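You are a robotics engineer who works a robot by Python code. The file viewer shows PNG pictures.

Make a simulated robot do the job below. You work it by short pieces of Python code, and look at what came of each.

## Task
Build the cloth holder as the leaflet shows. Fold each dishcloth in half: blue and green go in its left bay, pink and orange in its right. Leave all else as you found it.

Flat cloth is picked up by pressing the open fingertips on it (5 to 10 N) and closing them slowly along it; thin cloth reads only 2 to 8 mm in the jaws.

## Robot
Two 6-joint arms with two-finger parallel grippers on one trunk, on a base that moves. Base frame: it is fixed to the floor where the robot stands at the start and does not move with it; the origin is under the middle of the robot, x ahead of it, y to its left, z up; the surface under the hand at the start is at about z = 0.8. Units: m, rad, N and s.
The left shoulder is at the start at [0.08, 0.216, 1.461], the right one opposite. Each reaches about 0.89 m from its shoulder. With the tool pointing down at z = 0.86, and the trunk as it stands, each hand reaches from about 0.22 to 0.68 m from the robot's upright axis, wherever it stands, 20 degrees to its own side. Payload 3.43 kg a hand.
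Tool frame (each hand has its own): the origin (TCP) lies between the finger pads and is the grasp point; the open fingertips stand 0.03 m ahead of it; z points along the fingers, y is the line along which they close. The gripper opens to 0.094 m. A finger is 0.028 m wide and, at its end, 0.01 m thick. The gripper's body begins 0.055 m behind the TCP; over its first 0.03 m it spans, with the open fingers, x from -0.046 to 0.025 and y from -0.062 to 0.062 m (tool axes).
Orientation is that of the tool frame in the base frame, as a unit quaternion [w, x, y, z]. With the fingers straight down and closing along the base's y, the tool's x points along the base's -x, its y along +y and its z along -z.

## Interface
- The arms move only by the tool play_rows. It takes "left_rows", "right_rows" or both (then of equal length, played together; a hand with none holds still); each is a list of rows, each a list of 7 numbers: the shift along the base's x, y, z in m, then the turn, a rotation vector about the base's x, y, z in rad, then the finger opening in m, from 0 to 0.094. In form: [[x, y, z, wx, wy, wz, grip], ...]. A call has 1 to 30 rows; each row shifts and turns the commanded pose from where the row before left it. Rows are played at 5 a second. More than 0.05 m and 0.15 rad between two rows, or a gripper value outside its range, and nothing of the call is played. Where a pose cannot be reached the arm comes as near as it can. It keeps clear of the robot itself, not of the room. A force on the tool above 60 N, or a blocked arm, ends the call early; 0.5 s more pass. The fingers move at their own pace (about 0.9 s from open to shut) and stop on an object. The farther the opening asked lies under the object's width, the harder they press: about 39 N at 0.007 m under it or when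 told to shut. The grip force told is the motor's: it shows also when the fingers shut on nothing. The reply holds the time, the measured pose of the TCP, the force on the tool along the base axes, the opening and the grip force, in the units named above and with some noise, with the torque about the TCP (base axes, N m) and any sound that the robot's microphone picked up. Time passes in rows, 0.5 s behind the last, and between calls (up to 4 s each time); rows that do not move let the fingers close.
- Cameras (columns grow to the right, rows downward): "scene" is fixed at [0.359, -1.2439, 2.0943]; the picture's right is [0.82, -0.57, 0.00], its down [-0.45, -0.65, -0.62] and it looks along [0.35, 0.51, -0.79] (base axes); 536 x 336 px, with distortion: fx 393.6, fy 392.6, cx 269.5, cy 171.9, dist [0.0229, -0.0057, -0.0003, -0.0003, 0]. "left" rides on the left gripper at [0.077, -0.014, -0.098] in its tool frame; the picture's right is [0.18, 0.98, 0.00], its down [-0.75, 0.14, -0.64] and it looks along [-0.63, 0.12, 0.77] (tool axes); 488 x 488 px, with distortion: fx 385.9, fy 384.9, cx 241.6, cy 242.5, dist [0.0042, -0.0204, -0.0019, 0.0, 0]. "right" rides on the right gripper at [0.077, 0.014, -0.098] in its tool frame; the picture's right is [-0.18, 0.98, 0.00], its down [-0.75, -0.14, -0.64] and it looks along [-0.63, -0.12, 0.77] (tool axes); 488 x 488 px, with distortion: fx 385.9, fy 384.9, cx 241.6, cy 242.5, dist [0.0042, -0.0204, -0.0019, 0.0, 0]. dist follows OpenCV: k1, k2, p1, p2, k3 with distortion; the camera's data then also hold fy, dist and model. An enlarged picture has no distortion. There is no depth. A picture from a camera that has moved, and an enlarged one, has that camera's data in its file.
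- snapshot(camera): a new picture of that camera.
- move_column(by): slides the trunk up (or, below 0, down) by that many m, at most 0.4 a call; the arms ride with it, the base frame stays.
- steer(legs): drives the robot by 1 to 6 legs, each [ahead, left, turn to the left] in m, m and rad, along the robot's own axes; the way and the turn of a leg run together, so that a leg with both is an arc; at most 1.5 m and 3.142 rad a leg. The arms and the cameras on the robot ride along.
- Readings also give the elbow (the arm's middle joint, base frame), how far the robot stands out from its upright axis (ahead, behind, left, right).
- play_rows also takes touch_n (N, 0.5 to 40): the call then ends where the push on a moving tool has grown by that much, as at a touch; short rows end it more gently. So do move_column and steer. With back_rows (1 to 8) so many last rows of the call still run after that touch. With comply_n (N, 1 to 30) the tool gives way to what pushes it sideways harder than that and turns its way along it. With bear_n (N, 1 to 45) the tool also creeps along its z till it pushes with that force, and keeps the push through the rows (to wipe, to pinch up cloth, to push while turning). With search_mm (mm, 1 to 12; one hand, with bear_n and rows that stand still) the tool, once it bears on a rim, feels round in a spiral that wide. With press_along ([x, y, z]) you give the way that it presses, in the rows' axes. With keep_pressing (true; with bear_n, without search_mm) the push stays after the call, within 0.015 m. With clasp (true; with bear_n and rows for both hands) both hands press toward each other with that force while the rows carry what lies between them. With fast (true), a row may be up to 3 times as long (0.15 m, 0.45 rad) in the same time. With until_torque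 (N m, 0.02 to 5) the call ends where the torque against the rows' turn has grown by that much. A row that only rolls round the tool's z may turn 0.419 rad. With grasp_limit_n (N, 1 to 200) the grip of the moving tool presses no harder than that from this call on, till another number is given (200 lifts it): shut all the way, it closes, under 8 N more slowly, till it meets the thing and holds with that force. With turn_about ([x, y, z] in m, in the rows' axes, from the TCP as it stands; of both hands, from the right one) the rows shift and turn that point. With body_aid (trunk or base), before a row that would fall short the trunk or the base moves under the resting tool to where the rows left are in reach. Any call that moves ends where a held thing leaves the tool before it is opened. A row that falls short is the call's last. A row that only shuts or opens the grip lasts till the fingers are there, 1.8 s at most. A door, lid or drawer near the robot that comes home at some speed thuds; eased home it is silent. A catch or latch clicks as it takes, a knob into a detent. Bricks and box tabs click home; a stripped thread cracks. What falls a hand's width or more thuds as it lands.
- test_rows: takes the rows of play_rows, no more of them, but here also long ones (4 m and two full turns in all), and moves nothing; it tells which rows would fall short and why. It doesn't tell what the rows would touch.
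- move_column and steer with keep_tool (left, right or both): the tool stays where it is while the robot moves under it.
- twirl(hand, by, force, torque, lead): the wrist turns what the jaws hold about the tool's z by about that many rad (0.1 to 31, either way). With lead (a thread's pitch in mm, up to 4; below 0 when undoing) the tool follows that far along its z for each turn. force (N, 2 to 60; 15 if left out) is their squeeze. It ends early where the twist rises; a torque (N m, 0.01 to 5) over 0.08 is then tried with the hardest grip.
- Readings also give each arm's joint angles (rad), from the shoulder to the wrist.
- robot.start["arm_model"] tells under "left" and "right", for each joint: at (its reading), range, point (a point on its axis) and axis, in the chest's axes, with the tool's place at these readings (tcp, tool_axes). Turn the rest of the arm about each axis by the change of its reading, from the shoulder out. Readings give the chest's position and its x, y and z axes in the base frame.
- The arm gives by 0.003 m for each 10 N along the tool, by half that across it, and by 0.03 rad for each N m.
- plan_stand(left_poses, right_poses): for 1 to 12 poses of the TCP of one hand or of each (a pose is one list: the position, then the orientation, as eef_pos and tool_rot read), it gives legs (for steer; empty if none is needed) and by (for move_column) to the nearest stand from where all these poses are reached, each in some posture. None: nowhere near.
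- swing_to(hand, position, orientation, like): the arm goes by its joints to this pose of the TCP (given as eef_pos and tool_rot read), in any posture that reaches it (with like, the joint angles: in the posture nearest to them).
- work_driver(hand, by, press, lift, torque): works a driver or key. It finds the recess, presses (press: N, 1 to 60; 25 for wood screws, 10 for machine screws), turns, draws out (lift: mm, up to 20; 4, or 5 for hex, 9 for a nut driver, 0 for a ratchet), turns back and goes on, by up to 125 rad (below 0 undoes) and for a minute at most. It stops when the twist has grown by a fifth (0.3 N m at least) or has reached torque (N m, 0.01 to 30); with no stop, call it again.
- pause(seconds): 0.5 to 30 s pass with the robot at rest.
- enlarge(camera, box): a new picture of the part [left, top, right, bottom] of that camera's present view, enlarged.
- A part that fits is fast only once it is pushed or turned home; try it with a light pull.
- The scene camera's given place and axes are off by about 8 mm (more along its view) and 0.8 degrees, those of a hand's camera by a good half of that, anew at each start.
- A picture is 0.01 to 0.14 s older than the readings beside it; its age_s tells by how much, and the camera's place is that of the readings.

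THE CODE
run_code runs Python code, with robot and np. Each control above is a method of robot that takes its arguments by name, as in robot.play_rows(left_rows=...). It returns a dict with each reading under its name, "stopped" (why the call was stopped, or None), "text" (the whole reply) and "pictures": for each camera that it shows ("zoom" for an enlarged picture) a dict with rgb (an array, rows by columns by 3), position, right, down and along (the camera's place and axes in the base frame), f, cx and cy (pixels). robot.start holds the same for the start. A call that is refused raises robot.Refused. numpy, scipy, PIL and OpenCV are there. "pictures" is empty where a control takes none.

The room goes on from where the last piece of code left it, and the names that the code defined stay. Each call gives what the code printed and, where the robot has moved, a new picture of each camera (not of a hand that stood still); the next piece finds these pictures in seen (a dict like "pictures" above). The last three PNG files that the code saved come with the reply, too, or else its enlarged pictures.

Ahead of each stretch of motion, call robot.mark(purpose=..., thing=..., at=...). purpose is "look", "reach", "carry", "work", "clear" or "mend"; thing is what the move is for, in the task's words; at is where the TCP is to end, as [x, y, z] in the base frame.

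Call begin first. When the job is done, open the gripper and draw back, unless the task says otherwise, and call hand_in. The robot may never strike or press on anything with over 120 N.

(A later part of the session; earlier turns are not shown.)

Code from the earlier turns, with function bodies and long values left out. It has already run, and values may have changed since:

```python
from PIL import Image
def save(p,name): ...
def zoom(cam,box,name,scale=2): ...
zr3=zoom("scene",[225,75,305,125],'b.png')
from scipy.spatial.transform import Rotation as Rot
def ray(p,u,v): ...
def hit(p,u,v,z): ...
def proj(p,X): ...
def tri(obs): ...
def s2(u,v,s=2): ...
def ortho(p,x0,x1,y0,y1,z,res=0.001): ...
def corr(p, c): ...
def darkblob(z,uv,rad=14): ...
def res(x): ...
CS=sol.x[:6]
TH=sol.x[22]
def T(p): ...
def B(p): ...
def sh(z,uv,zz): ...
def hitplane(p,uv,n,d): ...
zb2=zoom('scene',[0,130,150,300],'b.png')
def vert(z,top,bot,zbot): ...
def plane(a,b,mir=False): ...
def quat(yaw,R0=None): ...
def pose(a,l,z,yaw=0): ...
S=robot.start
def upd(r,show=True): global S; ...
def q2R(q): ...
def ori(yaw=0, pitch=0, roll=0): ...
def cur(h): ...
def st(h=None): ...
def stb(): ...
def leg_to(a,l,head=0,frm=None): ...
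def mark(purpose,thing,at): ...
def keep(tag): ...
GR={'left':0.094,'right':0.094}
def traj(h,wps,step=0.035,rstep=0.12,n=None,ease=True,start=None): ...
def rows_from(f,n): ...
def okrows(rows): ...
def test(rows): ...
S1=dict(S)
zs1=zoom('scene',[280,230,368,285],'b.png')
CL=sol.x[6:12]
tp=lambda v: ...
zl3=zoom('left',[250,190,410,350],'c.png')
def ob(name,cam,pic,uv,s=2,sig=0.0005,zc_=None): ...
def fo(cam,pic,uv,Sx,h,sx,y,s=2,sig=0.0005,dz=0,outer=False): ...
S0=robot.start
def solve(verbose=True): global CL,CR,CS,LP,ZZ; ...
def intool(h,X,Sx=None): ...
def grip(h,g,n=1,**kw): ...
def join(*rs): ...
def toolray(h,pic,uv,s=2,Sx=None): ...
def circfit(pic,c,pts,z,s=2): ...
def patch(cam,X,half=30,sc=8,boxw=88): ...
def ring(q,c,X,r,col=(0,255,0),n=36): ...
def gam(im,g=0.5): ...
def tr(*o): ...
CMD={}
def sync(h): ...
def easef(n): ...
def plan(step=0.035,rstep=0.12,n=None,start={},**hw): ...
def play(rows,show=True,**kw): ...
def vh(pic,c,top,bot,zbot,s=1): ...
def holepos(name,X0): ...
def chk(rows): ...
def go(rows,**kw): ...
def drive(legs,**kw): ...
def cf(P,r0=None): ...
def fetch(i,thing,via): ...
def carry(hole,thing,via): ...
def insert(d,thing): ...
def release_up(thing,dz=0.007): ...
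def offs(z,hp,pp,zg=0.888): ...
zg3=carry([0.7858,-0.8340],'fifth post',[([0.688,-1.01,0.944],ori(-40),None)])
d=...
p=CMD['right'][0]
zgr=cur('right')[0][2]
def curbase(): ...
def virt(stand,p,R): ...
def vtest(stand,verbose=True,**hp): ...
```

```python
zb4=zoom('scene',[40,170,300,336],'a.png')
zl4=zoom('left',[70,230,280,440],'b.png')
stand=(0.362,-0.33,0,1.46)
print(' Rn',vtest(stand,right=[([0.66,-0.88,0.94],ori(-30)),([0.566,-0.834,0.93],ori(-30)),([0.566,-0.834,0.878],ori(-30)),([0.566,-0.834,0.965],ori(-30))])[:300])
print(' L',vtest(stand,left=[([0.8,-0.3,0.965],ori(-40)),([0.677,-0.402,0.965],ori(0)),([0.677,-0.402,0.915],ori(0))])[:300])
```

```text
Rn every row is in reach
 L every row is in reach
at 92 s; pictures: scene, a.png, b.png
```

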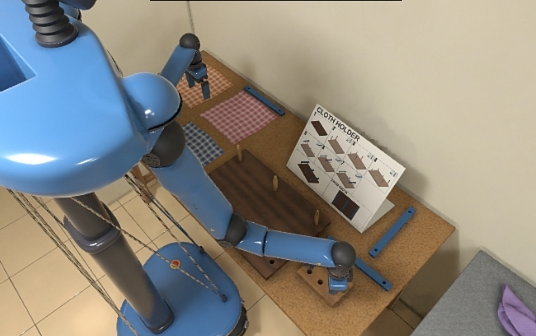

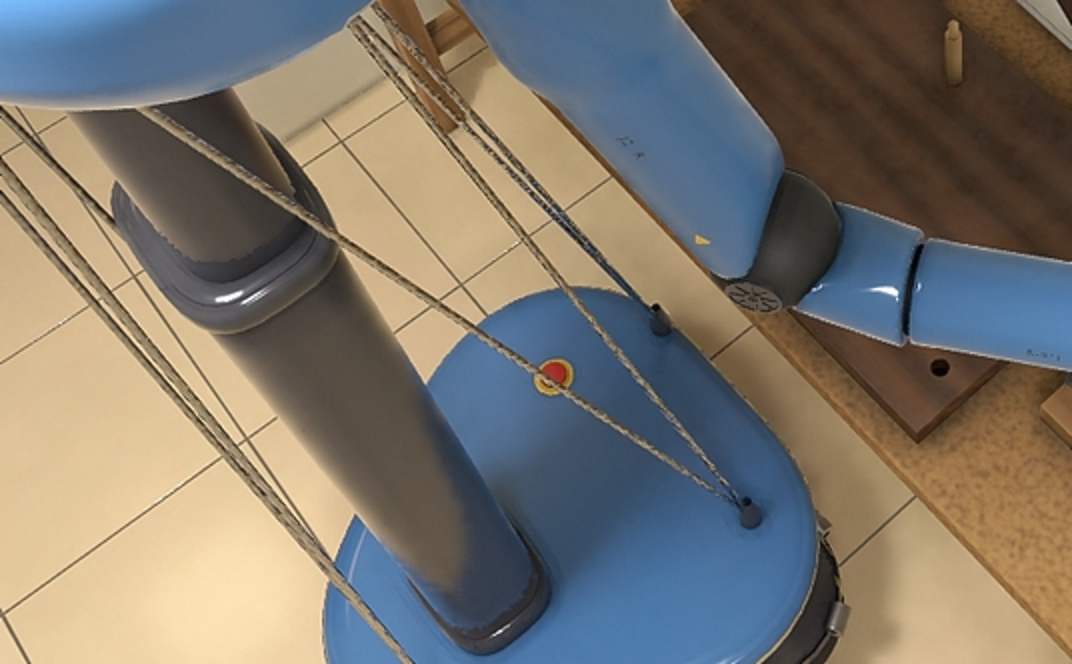

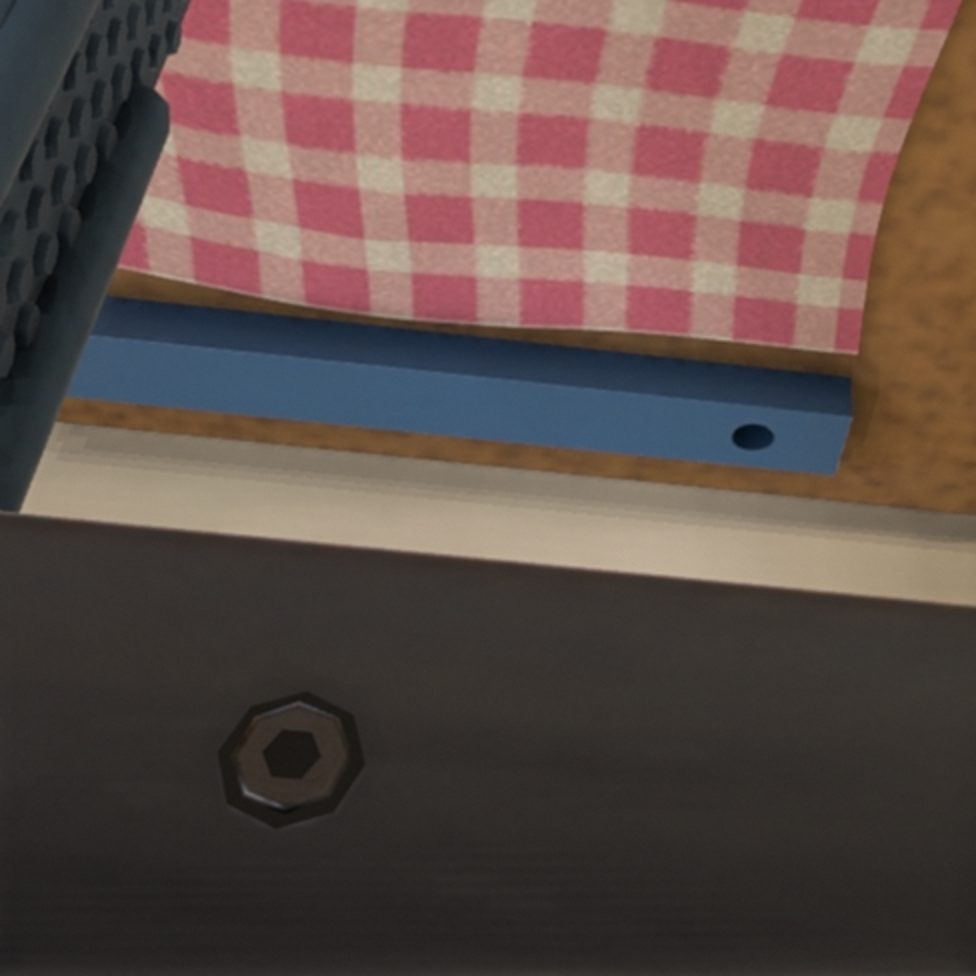

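```python
def plane_r(pic,a,b,bp,mir=False):
    pz=corr(pic,CS); o,d1=ray(pz,*s2(*a));_,d2=ray(pz,*s2(*b))
    Rz=Rot.from_euler('z',-bp[2]); o=Rz.apply(o-np.array([bp[0],bp[1],0])); n=np.cross(Rz.apply(d1),Rz.apply(d2)); n/=np.linalg.norm(n); k=n@o
    if mir: n=n*np.array([1,-1,1])
    return n,k
b0=S0['robot x, y, heading']; b1=S['robot x, y, heading']
for nm,pl in (('outer',[plane_r(zb2,(455,568),(0,345),b0),plane_r(zb4,(740,505),(145,110),b1)]),('inner',[plane_r(zb2,(455,568),(0,220),b0),plane_r(zb4,(742,502),(353,26),b1)])):
    print(nm,[np.linalg.solve(np.array([pl[0][0],pl[1][0],[0,0,1]]),[pl[0][1],pl[1][1],zz]) for zz in (0.25,0.5,0.7,0.8,1.0,1.3)])
print('cloth edge',[T(hit(corr(zl4,CL),*s2(*q),0.801)) for q in [(130,269),(300,303),(450,321),(650,331),(858,354)]])
print('rail foot',[T(hit(corr(zl4,CL),*s2(*q),0.7983)) for q in [(110,297),(450,333),(851,379)]],'table edge',[T(hit(corr(zl4,CL),*s2(*q),0.7983)) for q in [(70,424),(970,513)]])
print(T(hit(corr(zl4,CL),*s2(753,437),0.8126)),LP['C1'],LP['C2'])
```

```text
outer [array([ 0.1614, -0.1571,  0.25  ]), array([ 0.0982, -0.1543,  0.5   ]), array([ 0.0477, -0.1521,  0.7   ]), array([ 0.0224, -0.151 ,  0.8   ]), array([-0.0282, -0.1488,  1.    ]), array([-0.104 , -0.1455,  1.3   ])]
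inner [array([ 0.1574, -0.1705,  0.25  ]), array([ 0.121 , -0.1566,  0.5   ]), array([ 0.092 , -0.1455,  0.7   ]), array([ 0.0774, -0.1399,  0.8   ]), array([ 0.0483, -0.1288,  1.    ]), array([ 0.0047, -0.1122,  1.3   ])]
cloth edge [array([ 1.0955, -0.2411,  0.801 ]), array([ 1.1014, -0.1984,  0.801 ]), array([ 1.1021, -0.1596,  0.801 ]), array([ 1.0974, -0.1072,  0.801 ]), array([ 1.0974, -0.0512,  0.801 ])]
rail foot [array([ 1.1104, -0.248 ,  0.7983]), array([ 1.11  , -0.1596,  0.7983]), array([ 1.111 , -0.0504,  0.7983])] table edge [array([ 1.166 , -0.2631,  0.7983]), array([ 1.1653, -0.0043,  0.7983])]
[ 1.1223 -0.0756  0.8126] [ 1.1217 -0.0758  0.8126] [ 1.1211 -0.2962  0.8126]
at 92 s; pictures: none, as the robot has not moved
```

```python
p,R=CMD['right']; q=np.array([0.5660,-0.8338])
mark('carry','sixth post',[*q,0.917])
go(plan(step=0.02,right=[([p[0],p[1],0.938],None,None)]))
drive([leg_to(0.362,-0.33)]); st()
rows=plan(step=0.03,right=[([q[0]+0.02,q[1]-0.012,0.934],ori(-45),None),([*q,0.917],ori(-45),None)]); go(rows); st('right')
zg3=zoom('right',[150,60,310,220],'b.png')
```

```text
base [ 0.3612 -0.3291] head -0.2 chest z 1.4613 t 94.8
left pos [0.8834 0.0232 1.0173] yaw,roll,pitch [-0.2 -0.1 -0.1] w 0.0939 gf 0.1 F [ 0.3  1.2 -0.6] M [-0.04  0.01 -0.01]
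right pos [ 0.6957 -0.9071  0.9377] yaw,roll,pitch [-44.8  -0.2  -0.1] w 0.0146 gf 38.9 F [ 0.2 -0.2 -0.3] M [-0.04  0.02 -0.03]
right pos [ 0.5634 -0.8359  0.9158] yaw,roll,pitch [-44.8   0.2  -0.1] w 0.0146 gf 39.0 F [0.1 0.4 0.3] M [-0.   -0.01  0.01]
at 97 s; pictures: scene, right, left, b.png
```

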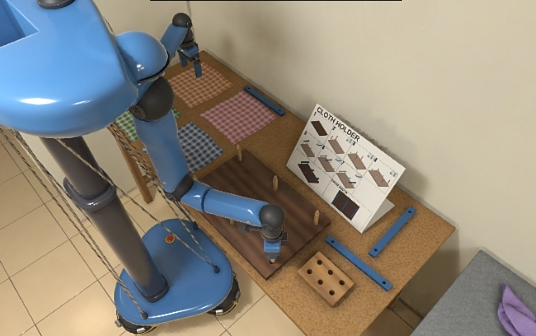

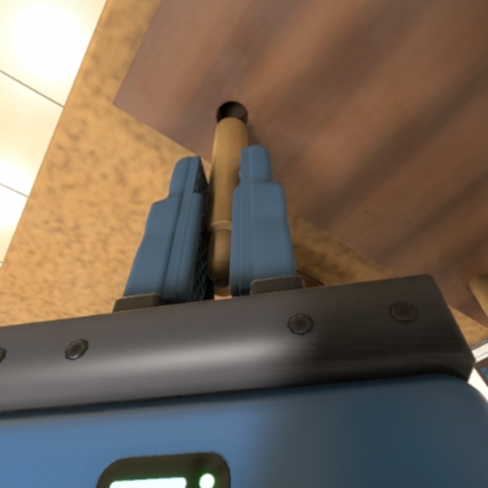

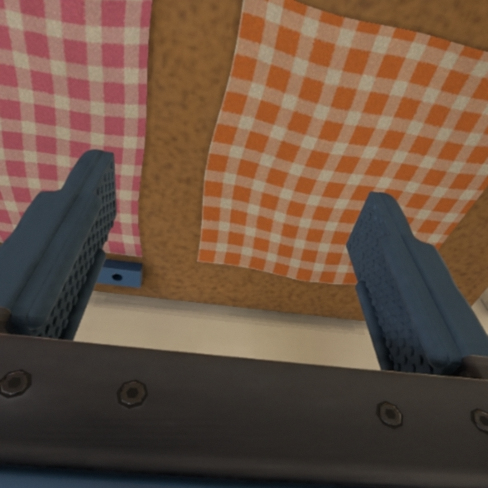

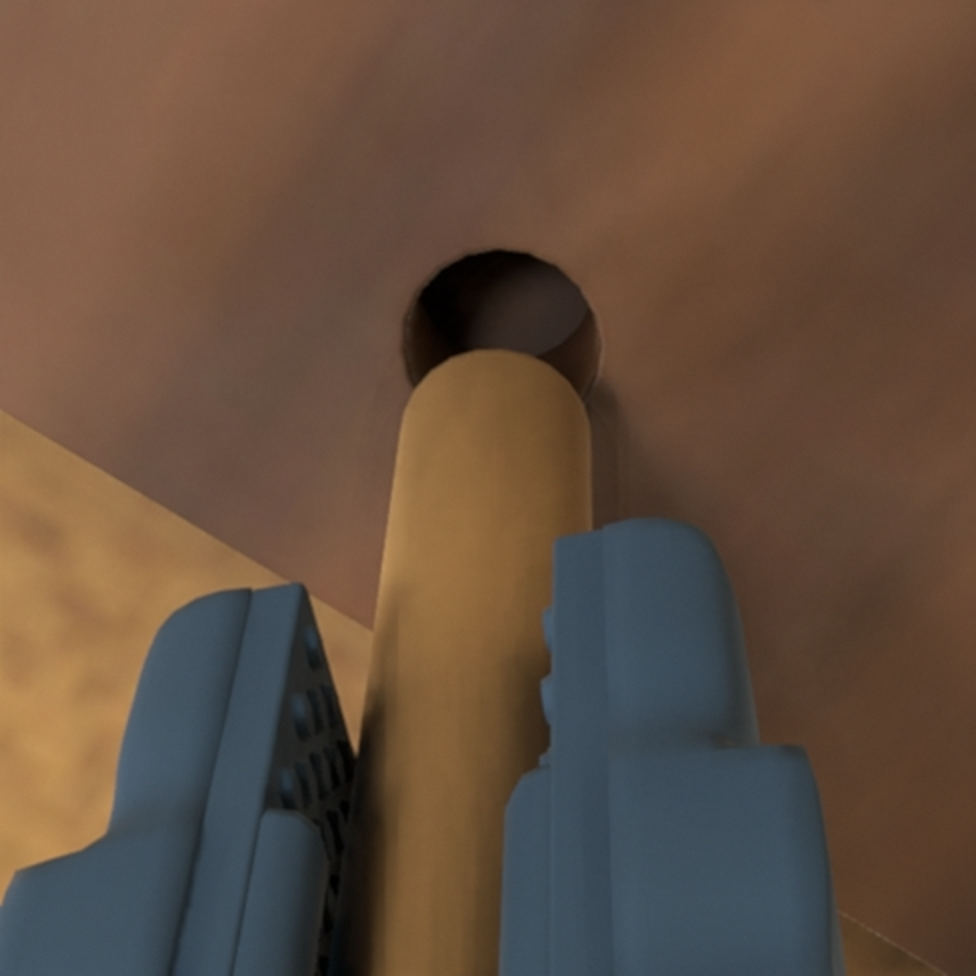

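```python
keep('stand3'); ZCL=dict(blue=robot.enlarge(camera='scene',box=[110,50,290,190])['pictures']['zoom'])
d=offs(zg3,[(403,340),(418,295),(455,261),(502,250),(548,262),(585,295),(603,345),(596,385),(412,385)],[(401,420),(417,385),(450,359),(493,348),(535,358),(570,384),(590,422)],zgr)
z=insert(d,'sixth post')
```

```text
hole [ 0.5654 -0.8343  0.0087] post [ 0.5663 -0.8363  0.008 ] d [-0.0008  0.002   0.0007]
right pos [ 0.5635 -0.833   0.8883] yaw,roll,pitch [-44.8  -0.1  -0.2] w 0.0146 gf 38.9 F [-2.9  2.8 19.1] M [ 0.15  0.14 -0.01]
at 100 s; pictures: scene, right, c.png
```

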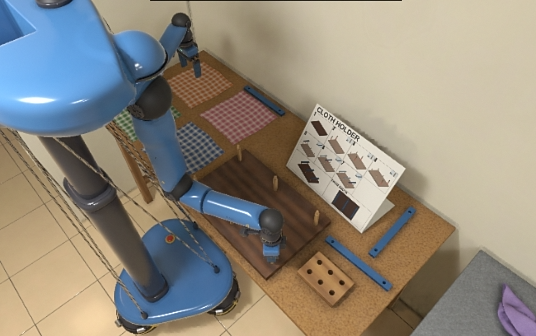

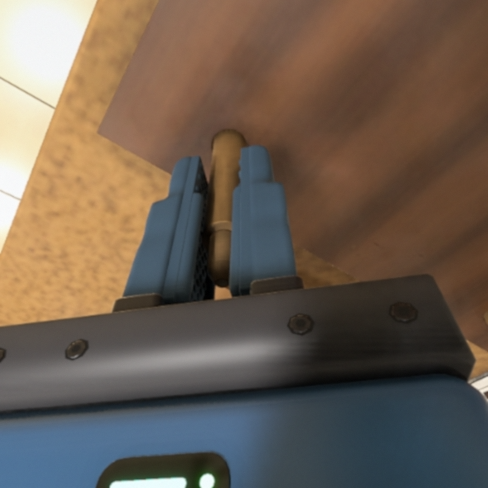

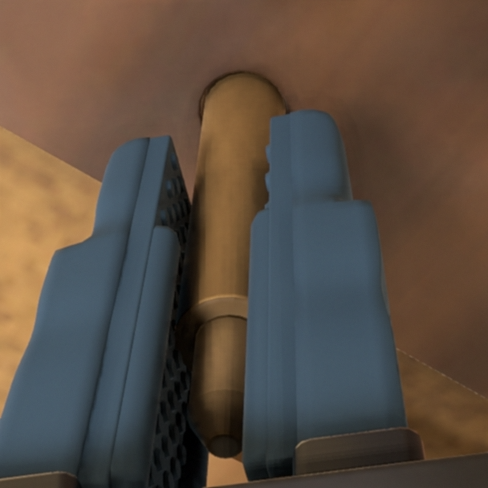

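```python
p1=T(np.array(S1['right_eef_pos']));R1=q2R(S1['right_tool_rot'])
for uv,dz in (((339,338),0.055),((540,341),0.055),((345,290),0.075),((450,243),0.105)):
    X=hit(corr(zs1,CS),*s2(*uv),p1[2]+dz); print(R1.inv().apply(X-B(p1)))
cb=curbase(); print(cb)
for D,tau in ((0.22,8),(0.26,8),(0.28,6),(0.3,6)):
    stand=(cb[0],cb[1],cb[2],cb[3]-D)
    print(D,tau,vtest(stand,left=[([1.09,-0.186,0.90],ori(90,tau)),([1.1185,-0.186,0.86],ori(90,tau)),([1.1185,-0.186,0.833],ori(90,tau))])[:250])
print(vtest(cb,right=[([0.564,-0.834,0.965],ori(-45)),([0.34,-1.02,0.975],ori(-80))]))
```

```text
[ 0.0229 -0.046  -0.0549]
[-0.0261 -0.0455 -0.055 ]
[ 0.0226 -0.0431 -0.0749]
[-0.0001 -0.0453 -0.105 ]
[ 0.361  -0.3293 -0.2003  1.46  ]
0.22 8 every row is in reach
0.26 8 every row is in reach
0.28 6 left hand would fall short: row 1 (row 1: joint 5 at its end (1 is at the shoulder); short by 0.275 m and 1.292 rad; another posture of the arm reaches the last pose; with body_aid the robot looks for a place from which the rows are in reach)
0.3 6 left hand would fall short: row 1 (row 1: joint 5 at its end (1 is at the shoulder); short by 0.304 m and 1.379 rad; another posture of the arm reaches the last pose; with body_aid the robot looks for a place from which the rows are in reach)
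every row is in reach
at 100 s; pictures: scene
```

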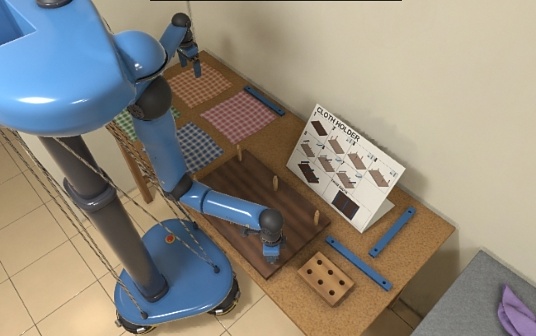

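```python
D=0.25; stand=(cb[0],cb[1],cb[2],cb[3]-D)
print(vtest(stand,left=[([1.0,-0.07,0.81],ori(40,6)),([1.085,-0.186,0.89],ori(90,6)),([1.119,-0.186,0.86],ori(90,6)),([1.119,-0.186,0.833],ori(90,6))])[:250])
release_up('sixth post'); st('right')
p=CMD['right'][0]
rows=plan(step=0.04,right=[([p[0],p[1],0.945],ori(-45),0.04),([p[0]-0.025,p[1]-0.025,0.972],ori(-50),None),([0.33,-1.03,0.98],ori(-90),0.05)],
          left=[([1.0,-0.07,1.06],ori(42,6),0.065),([1.085,-0.186,0.89+D],ori(90,6),0.042)])
mark('reach','far rail',[1.085,-0.186,0.89]); go(rows); st(); print(S['right_elbow'],T(np.array(S['right_elbow'])),S['right_joint angles'],S['left_joint angles'])
```

```text
every row is in reach
right pos [ 0.5644 -0.833   0.8869] yaw,roll,pitch [-44.7   0.5   0.1] w 0.0395 gf 0.0 F [-0.1 -0.5  0.3] M [-0.02  0.01  0.  ]
left pos [ 1.0839 -0.1875  1.1411] yaw,roll,pitch [90.2  0.3  5.8] w 0.0419 gf 0.2 F [-0.2 -0.2 -0.5] M [ 0.02 -0.04  0.  ]
right pos [ 0.3302 -1.0311  0.9802] yaw,roll,pitch [-90.1  -0.    0.2] w 0.0498 gf 0.0 F [-0.2 -0.4  0.1] M [0.   0.02 0.  ]
[0.5089, -0.6491, 1.1471] [ 0.4022 -0.7201  1.1471] [1.796, 0.424, 0.0, 1.388, 0.003, -1.812, -0.223] [-0.122, 0.935, 0.0, 0.972, -0.017, -1.808, 1.693]
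at 105 s; pictures: scene, right, left
```

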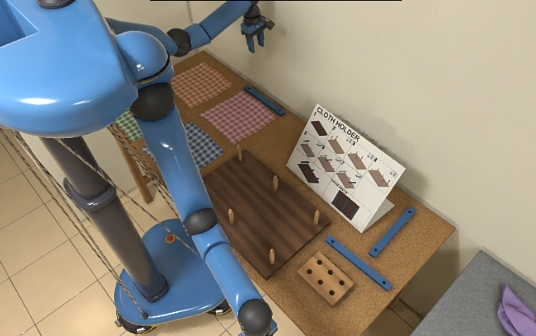

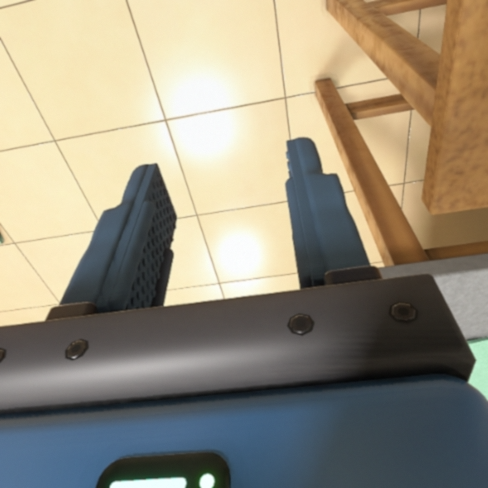

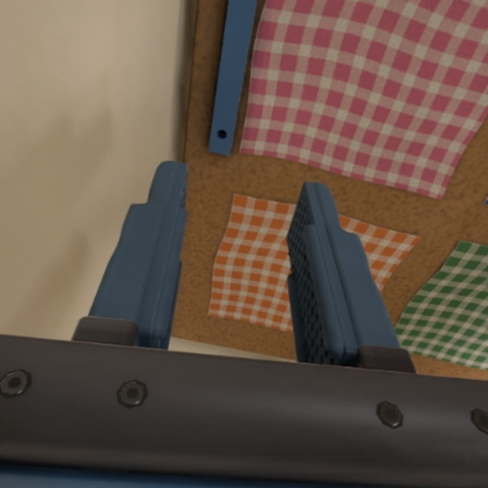

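```python
zl5=zoom('left',[170,60,330,220],'a.png'); S6=dict(S)
def column(by,**kw):
    r=upd(robot.move_column(by=by,**kw),False)
    if r.get('stopped'): print('STOPPED',r['stopped'])
    for h in ('left','right'): CMD[h]=(cur(h)[0],CMD[h][1])
    stb(); return r
column(-0.25); st()
zl6=zoom('left',[120,60,360,300],'b.png'); S7=dict(S)
zs7=zoom('scene',[215,60,305,125],'c.png')
```

```text
base [ 0.361  -0.3294] head -0.2 chest z 1.2112 t 108.6
left pos [ 1.0849 -0.1877  0.893 ] yaw,roll,pitch [90.2  0.4  5.9] w 0.0419 gf 0.1 F [0.2 0.2 0.4] M [-0.02  0.04 -0.01]
right pos [ 0.3308 -1.0299  0.7317] yaw,roll,pitch [-90.1   0.1   0.2] w 0.0498 gf 0.1 F [-0.2  0.  -0.1] M [-0.   -0.01  0.02]
at 109 s; pictures: scene, right, left, a.png, b.png, c.png
```

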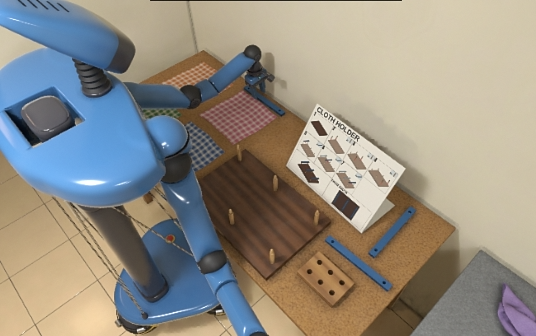

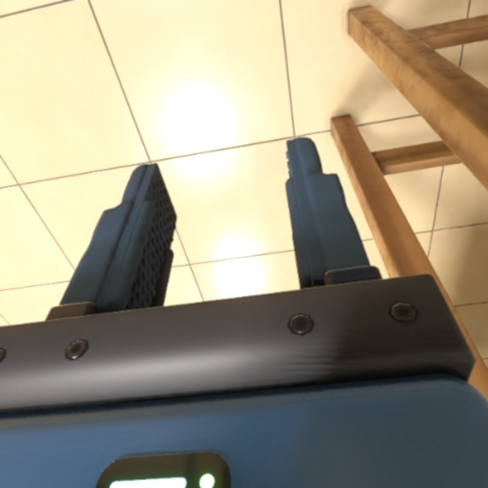

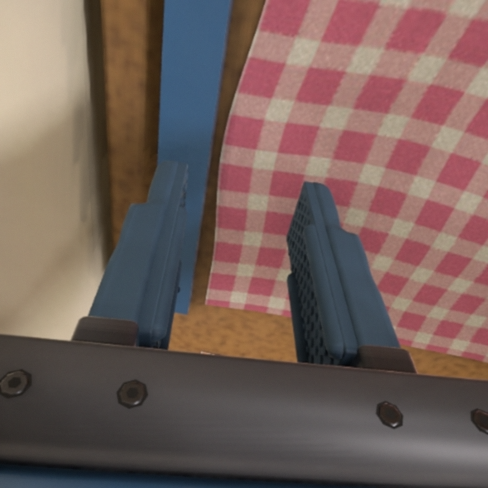

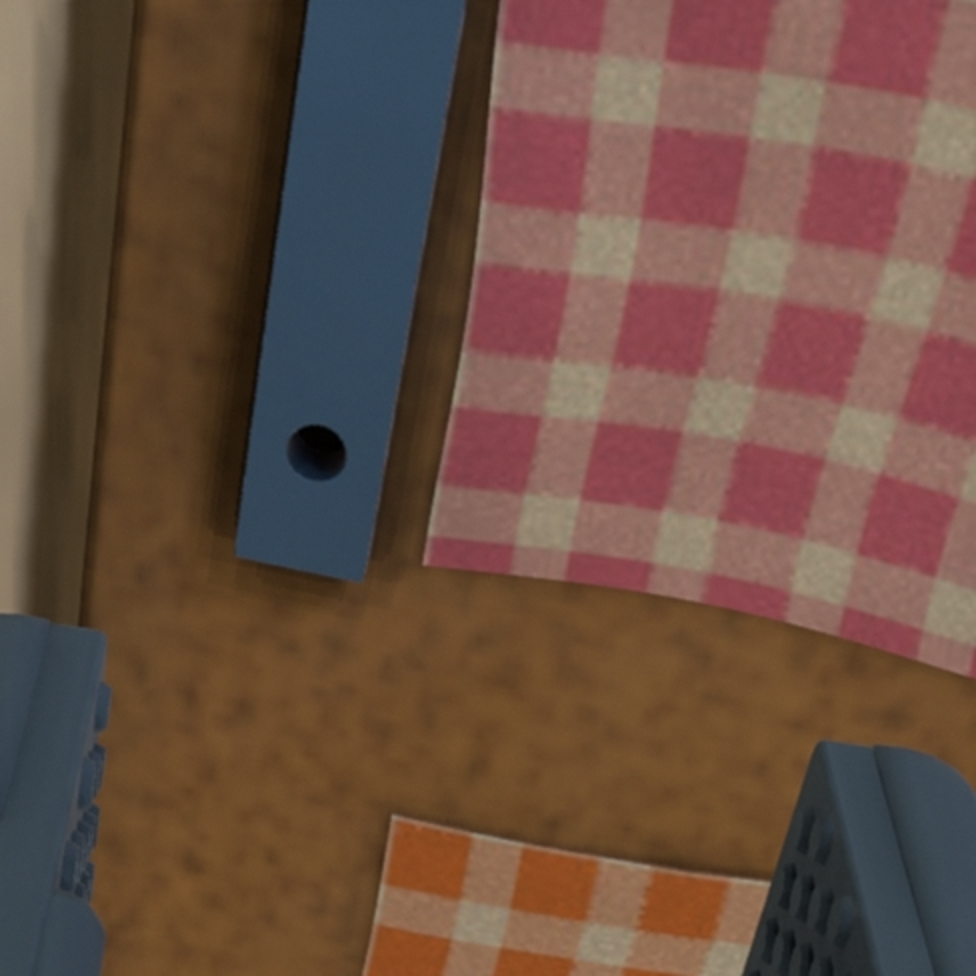

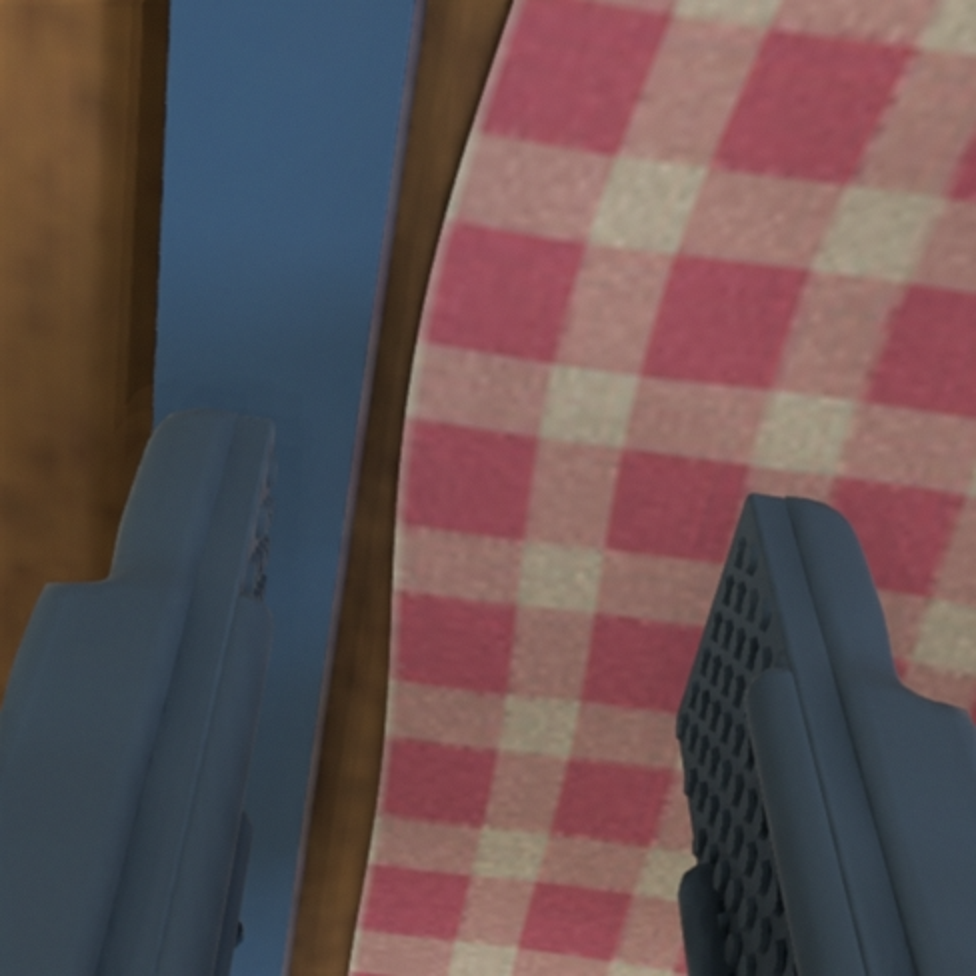

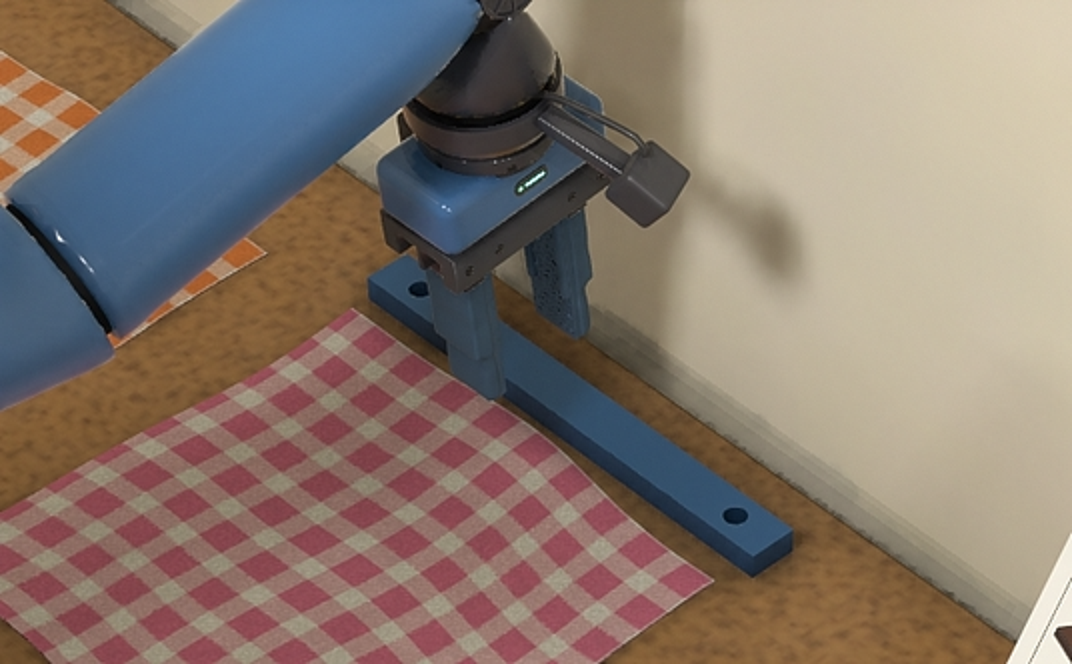

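```python
ob('C1','left',zl5,(317,452),sig=.001); ob('C1','left',zl4,(753,437),sig=.001)
ob('Cc1','left',zl5,(236,556),sig=.001,zc_='rail');ob('Cc1','left',zl3,(401,820),sig=.001);ob('Cc1','scene',zr3,(303,131),sig=.001)
fo('left',zl6,(274,423),S7,'left',1,-0.021);fo('left',zl6,(749,494),S7,'left',1,0.021);fo('left',zl6,(677,733),S7,'left',-1,0.021)
solve()
hl=lambda pic,uv,z,s=2: T(hit(corr(pic,CL),*s2(*uv,s),z))
print('far edge',[hl(zl6,q,ZZ['rail']) for q in [(170,0),(153,420)]],'near edge',[hl(zl6,q,ZZ['rail']) for q in [(418,0),(357,450),(287,970)]])
print('cloth',[hl(zl6,q,0.801) for q in [(513,0),(445,220),(403,430),(392,650),(352,970)]])
print('hole',hl(zl5,(317,452),ZZ['rail']),circfit(zl5,CL,[(287,450),(317,424),(347,455),(318,481)],ZZ['rail']))
```

```text
cost 53.54657622738465 [('ps', 1.9), ('pleft', 3.5), ('pright', 3.8), ('fg', 1.5), ('orangeNLs', 1.7), ('boardNLs', 1.4), ('blkNLr', 1.7), ('blkFLr', 1.6), ('blkFLr', 1.4), ('base0r', 1.8), ('fs', 1.5), ('fl', 2.2), ('fl', 2.5), ('fl', 2.4), ('fr', 1.6), ('fl', 2.0), ('fl', 3.4)]
[-0.0042 -0.0012  0.0112  0.0003 -0.0158  0.0034]
[-0.0006 -0.0072 -0.0031 -0.0009 -0.0035  0.013 ]
[ 0.005   0.0014 -0.0087 -0.0095  0.0037 -0.0011]
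{'table': 0.7988, 'board': 0.8234, 'block': 0.8256, 'top': 0.913, 'rail': 0.8131, 'cloth': 0.8008} [0.0137 0.0303 0.0097 0.0007]
sd [0.0013 0.0012 0.0013 0.001  0.0013]
blueNR [ 0.5166 -0.3018  0.8008]; greenFL [0.7819 0.2691 0.8008]; orangeNL [0.8362 0.2758 0.8008]; boardNL [ 0.5129 -0.3732  0.8234]; boardNL_b [ 0.5129 -0.373   0.7988]; Ln [ 0.5664 -0.4017  0.8234]; Lf [ 0.7866 -0.4025  0.8234]; Mn [ 0.5658 -0.6171  0.8234]; Mf [ 0.786  -0.6177  0.8234]; Rn [ 0.5653 -0.8325  0.8234]; Rf [ 0.7854 -0.833   0.8234]; top0 [ 0.6314 -0.9473  0.913 ]; top1 [ 0.6815 -0.9475  0.913 ]; top2 [ 0.6315 -0.9971  0.913 ]; top3 [ 0.6811 -0.9971  0.913 ]; top4 [ 0.6311 -1.0468  0.913 ]; top5 [ 0.6812 -1.0471  0.913 ]; blkNL [ 0.6022 -0.9179  0.8256]; blkFL [ 0.7117 -0.9186  0.8256]; base0 [ 0.6313 -0.9475  0.8256]; A1 [ 0.7812 -0.9219  0.8131]; A2 [ 0.7893 -1.1419  0.8131]; B1 [ 0.8661 -1.0486  0.8131]; B2 [ 1.0861 -1.0393  0.8131]; Ac [ 0.7678 -0.8979  0.8131]; Ac_b [ 0.7681 -0.8979  0.7988]; C1 [ 1.1205 -0.0762  0.8131]; C2 [ 1.1198 -0.2963  0.8131]; blkNL_b [ 0.6025 -0.9183  0.7988]; Cc1 [ 1.1334 -0.0514  0.8131]; 
far edge [array([ 1.133 , -0.2194,  0.8131]), array([ 1.133 , -0.1683,  0.8131])] near edge [array([ 1.1067, -0.2247,  0.8131]), array([ 1.1067, -0.17  ,  0.8131]), array([ 1.1065, -0.0691,  0.8131])]
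cloth [array([ 1.0974, -0.2236,  0.801 ]), array([ 1.101 , -0.1971,  0.801 ]), array([ 1.1021, -0.1674,  0.801 ]), array([ 1.0986, -0.1306,  0.801 ]), array([ 1.0962, -0.0584,  0.801 ])]
hole [ 1.1205 -0.0761  0.8131] [ 1.1205 -0.0759  0.0058]
at 109 s; pictures: none, as the robot has not moved
```

```python
Rc=ori(89.8,6)
rows=plan(step=0.02,left=[([1.116,-0.1862,0.868],Rc,0.038),([1.1197,-0.1862,0.8345],Rc,0.038)])
mark('reach','far rail',[1.1197,-0.1862,0.8345]); go(rows); st('left'); stb()
zl7=zoom('left',[120,60,360,300],'b.png'); S8=dict(S)
zs7=zoom('scene',[220,70,308,125],'c.png')
```

```text
left pos [ 1.1193 -0.1867  0.8341] yaw,roll,pitch [89.7  0.4  5.7] w 0.0381 gf 0.0 F [0.8 0.1 0.3] M [-0.01  0.02  0.  ]
base [ 0.361  -0.3294] head -0.2 chest z 1.2112 t 110.1
at 110 s; pictures: scene, left, b.png, c.png
```

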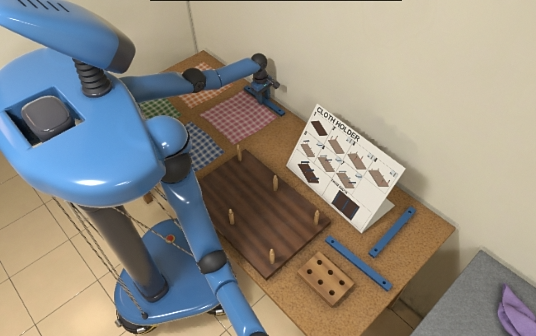

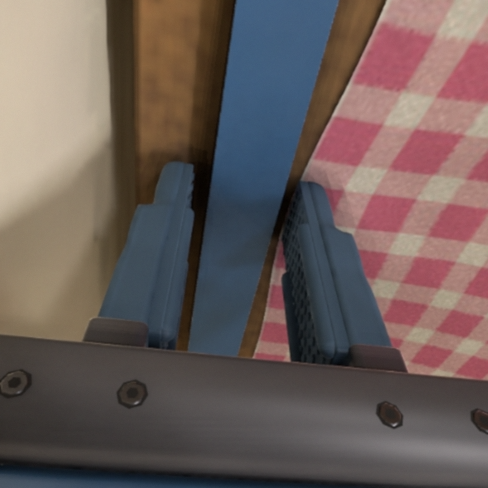

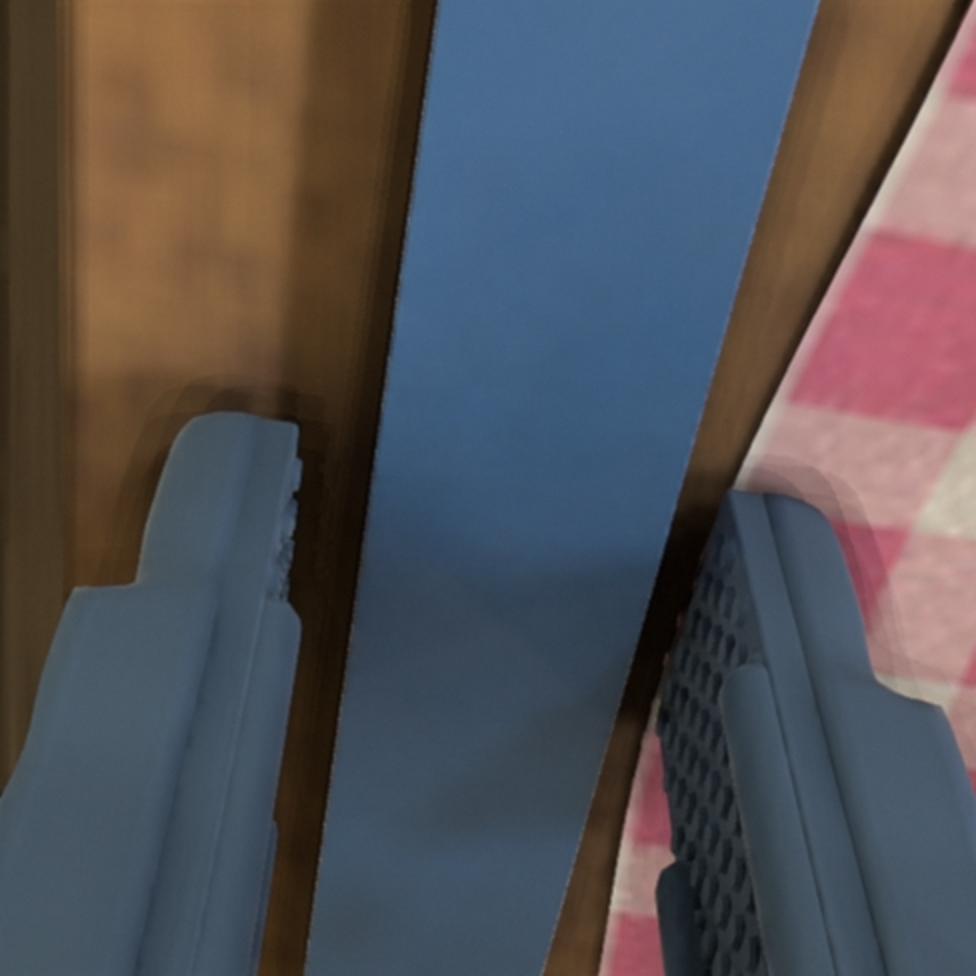

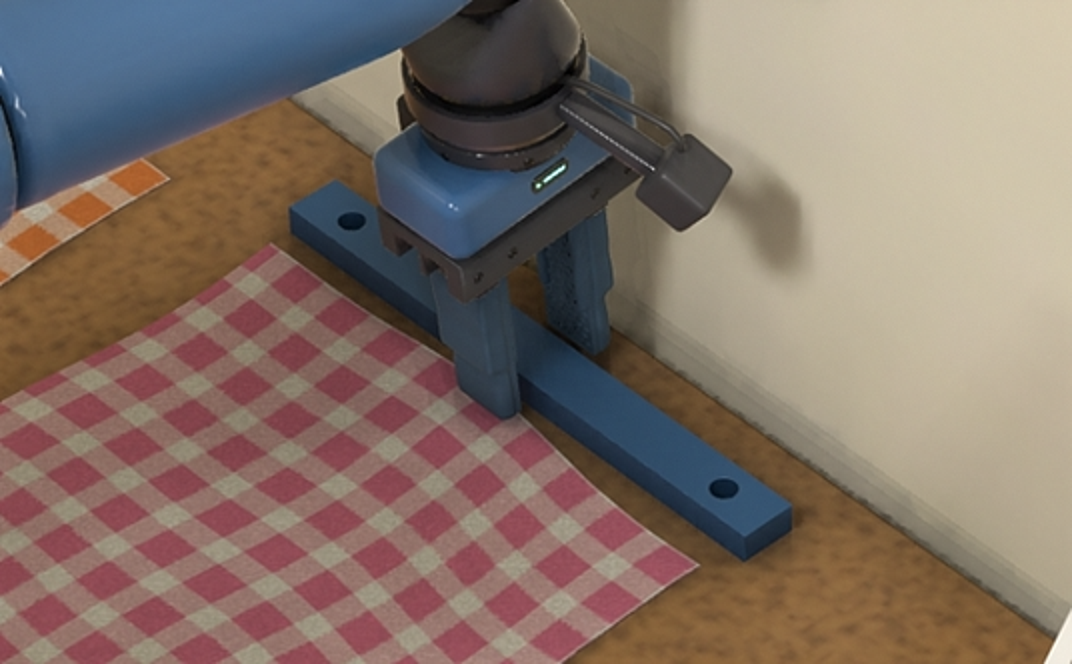

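```python
dv=B(np.array([-0.002,0,0]))
play({'left_rows':[[float(dv[0]),float(dv[1]),0,0,0,0,0.0],[0,0,0,0,0,0,0.0]]}); st('left'); S9=dict(S)
zl8=zoom('left',[120,60,360,300],'a.png',1)
p=CMD['left'][0]
mark('carry','far rail',[0.6768,-0.4022,0.955])
go(plan(step=0.02,left=[([p[0]-0.004,p[1],0.86],None,None),([1.075,p[1],0.885],ori(89.8,0),None)])); st('left')
zl9=zoom('left',[120,60,360,300],'b.png')
zs9=zoom('scene',[212,70,300,125],'c.png'); S10=dict(S)
```

```text
left pos [ 1.1165 -0.187   0.8346] yaw,roll,pitch [89.6  0.2  5.5] w 0.025 gf 39.0 F [-1.2  0.7  3.1] M [-0.02  0.08  0.01]
left pos [ 1.0739 -0.1868  0.884 ] yaw,roll,pitch [89.6  0.  -0. ] w 0.025 gf 39.1 F [-0.5 -0.3 -0.4] M [-0.05  0.02 -0.04]
at 112 s; pictures: scene, left, a.png, b.png, c.png
```

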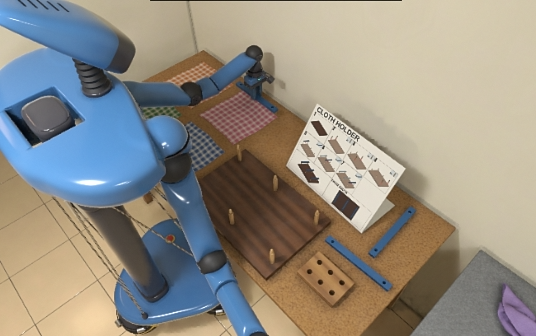

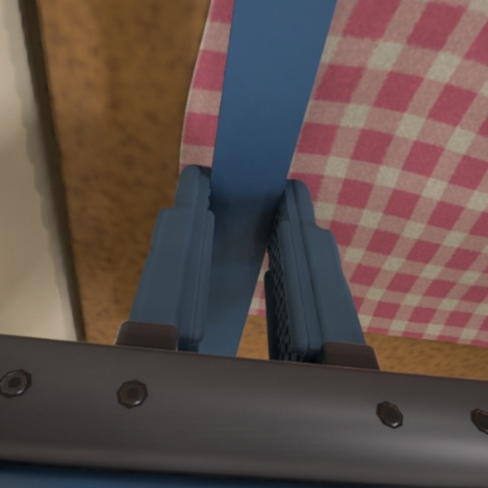

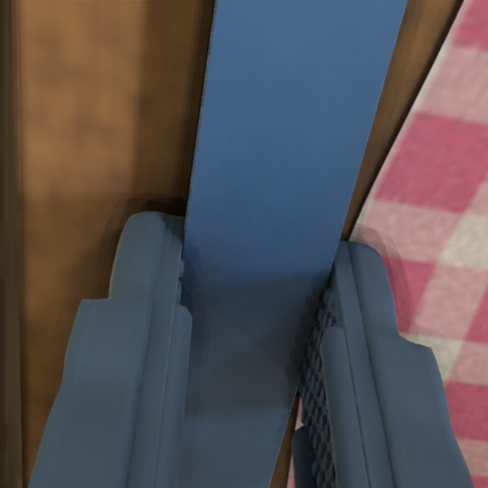

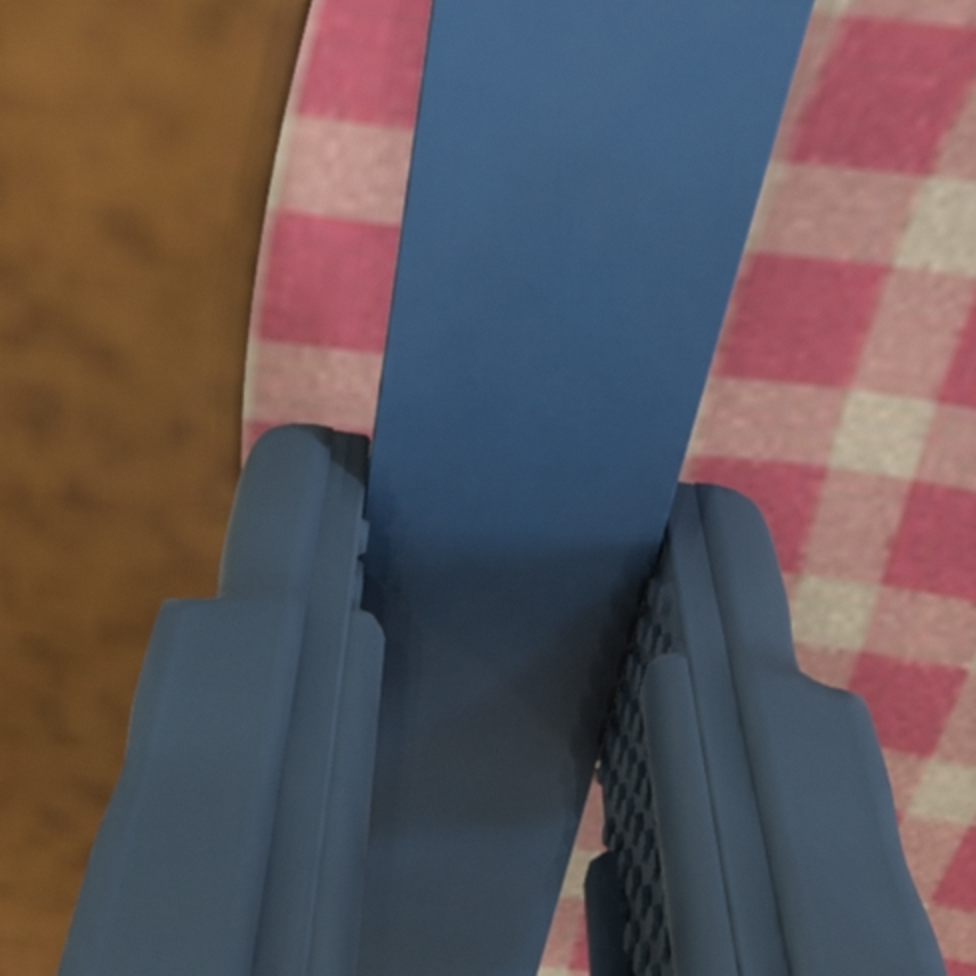

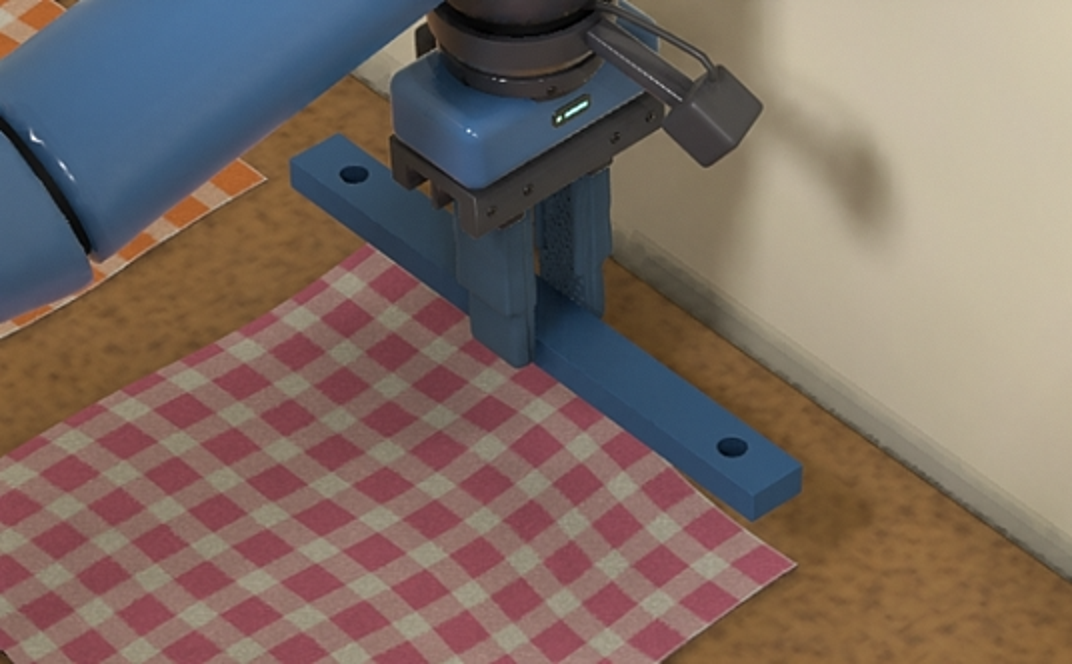

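```python
def scene_tool(h,pic,uv,Sx,s=2):
    o,d=ray(corr(pic,CS),*s2(*uv,s)); R=q2R(Sx[h+'_tool_rot'])
    return R.inv().apply(o-np.array(Sx[h+'_eef_pos'])),R.inv().apply(d)
for uv in ((354,174),(732,447)):
    o,d=scene_tool('left',zs9,uv,S10); print('y=0',o-d*o[1]/d[1],'z=.02',o+d*(0.0202-o[2])/d[2])
for k in ('C1','C2'): print(intool('left',LP[k],S9))
names=['Lf','Ln','Mf','Mn','Rf','Rn']; QP={}
for k in names: QP[k]=patch('scene',[*LP[k][:2],0.868],half=70,sc=3)
for k in names:
    q=QP[k]; ring(q,CS,[*LP[k][:2],0.9135],0.0023,n=8); ring(q,CS,[*LP[k][:2],0.8935],0.008,n=16); ring(q,CS,[*LP[k][:2],0.8234],0.0085,(255,0,0),n=16)
Image.fromarray(gam(np.vstack([np.hstack([QP[k]['rgb'] for k in names[0::2]]),np.hstack([QP[k]['rgb'] for k in names[1::2]])]),0.8)).save('a.png')
```

```text
y=0 [-0.1106  0.      0.0203] z=.02 [-0.1105  0.0001  0.0202]
y=0 [0.11   0.     0.0193] z=.02 [ 0.1093 -0.0006  0.0202]
[-0.1107 -0.0011  0.0222]
[ 0.1094 -0.002   0.0214]
at 112 s; pictures: a.png
```

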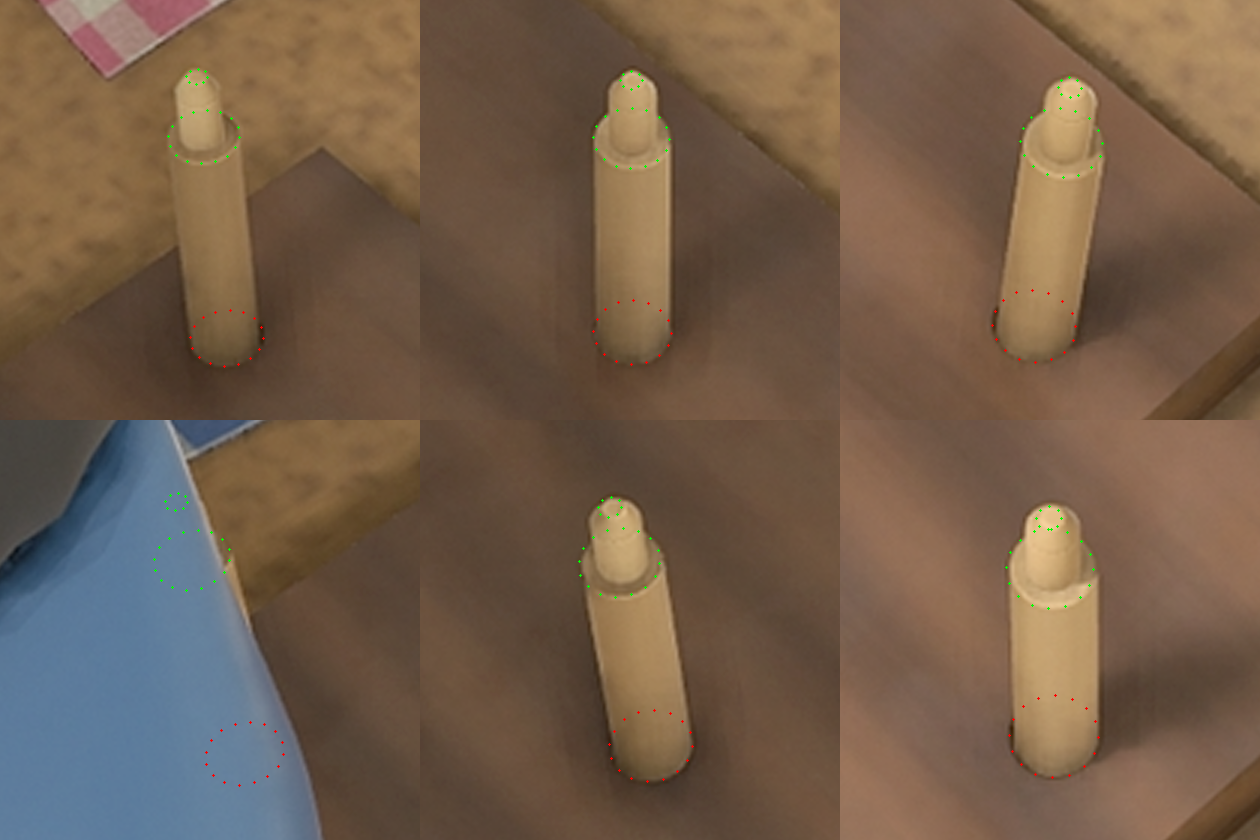

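```python
column(0.225); st('left')
tg=np.array([0.6765,-0.4023])
rows=plan(step=0.04,left=[([0.95,-0.22,1.04],ori(62),None),([0.80,-0.31,0.985],ori(25),None),([0.69,-0.39,0.972],ori(2),None),([*tg,0.958],ori(-0.2),None)])
go(rows); st('left'); stb(); S11=dict(S)
zs10=zoom('scene',[172,130,260,195],'a.png')
zl10=zoom('left',[0,0,488,488],'b.png')
```

```text
base [ 0.361  -0.3294] head -0.2 chest z 1.4356 t 115.5
left pos [ 1.0741 -0.1868  1.1092] yaw,roll,pitch [89.6  0.  -0. ] w 0.0249 gf 38.7 F [-0.7 -0.4  0.1] M [-0.02  0.03  0.  ]
Traceback (most recent call last):
  File "code66", line 4, in <module>
    go(rows); st('left'); stb(); S11=dict(S)
    ~~^^^^^^
  File "code43", line 5, in go
    chk(rows); return play(rows,**kw)
    ~~~^^^^^^
  File "code43", line 3, in chk
    if 'every row is in reach' not in t: raise RuntimeError(t)
                                         ^^^^^^^^^^^^^^^^^^^^^
RuntimeError: left hand would fall short: row 7, 12 (row 7: joint 5 at its end (1 is at the shoulder); short by 0.033 m and 0.122 rad; another posture of the arm reaches the last pose; with body_aid the robot looks for a place from which the rows are in reach)
at 115 s; pictures: scene, right, left
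```

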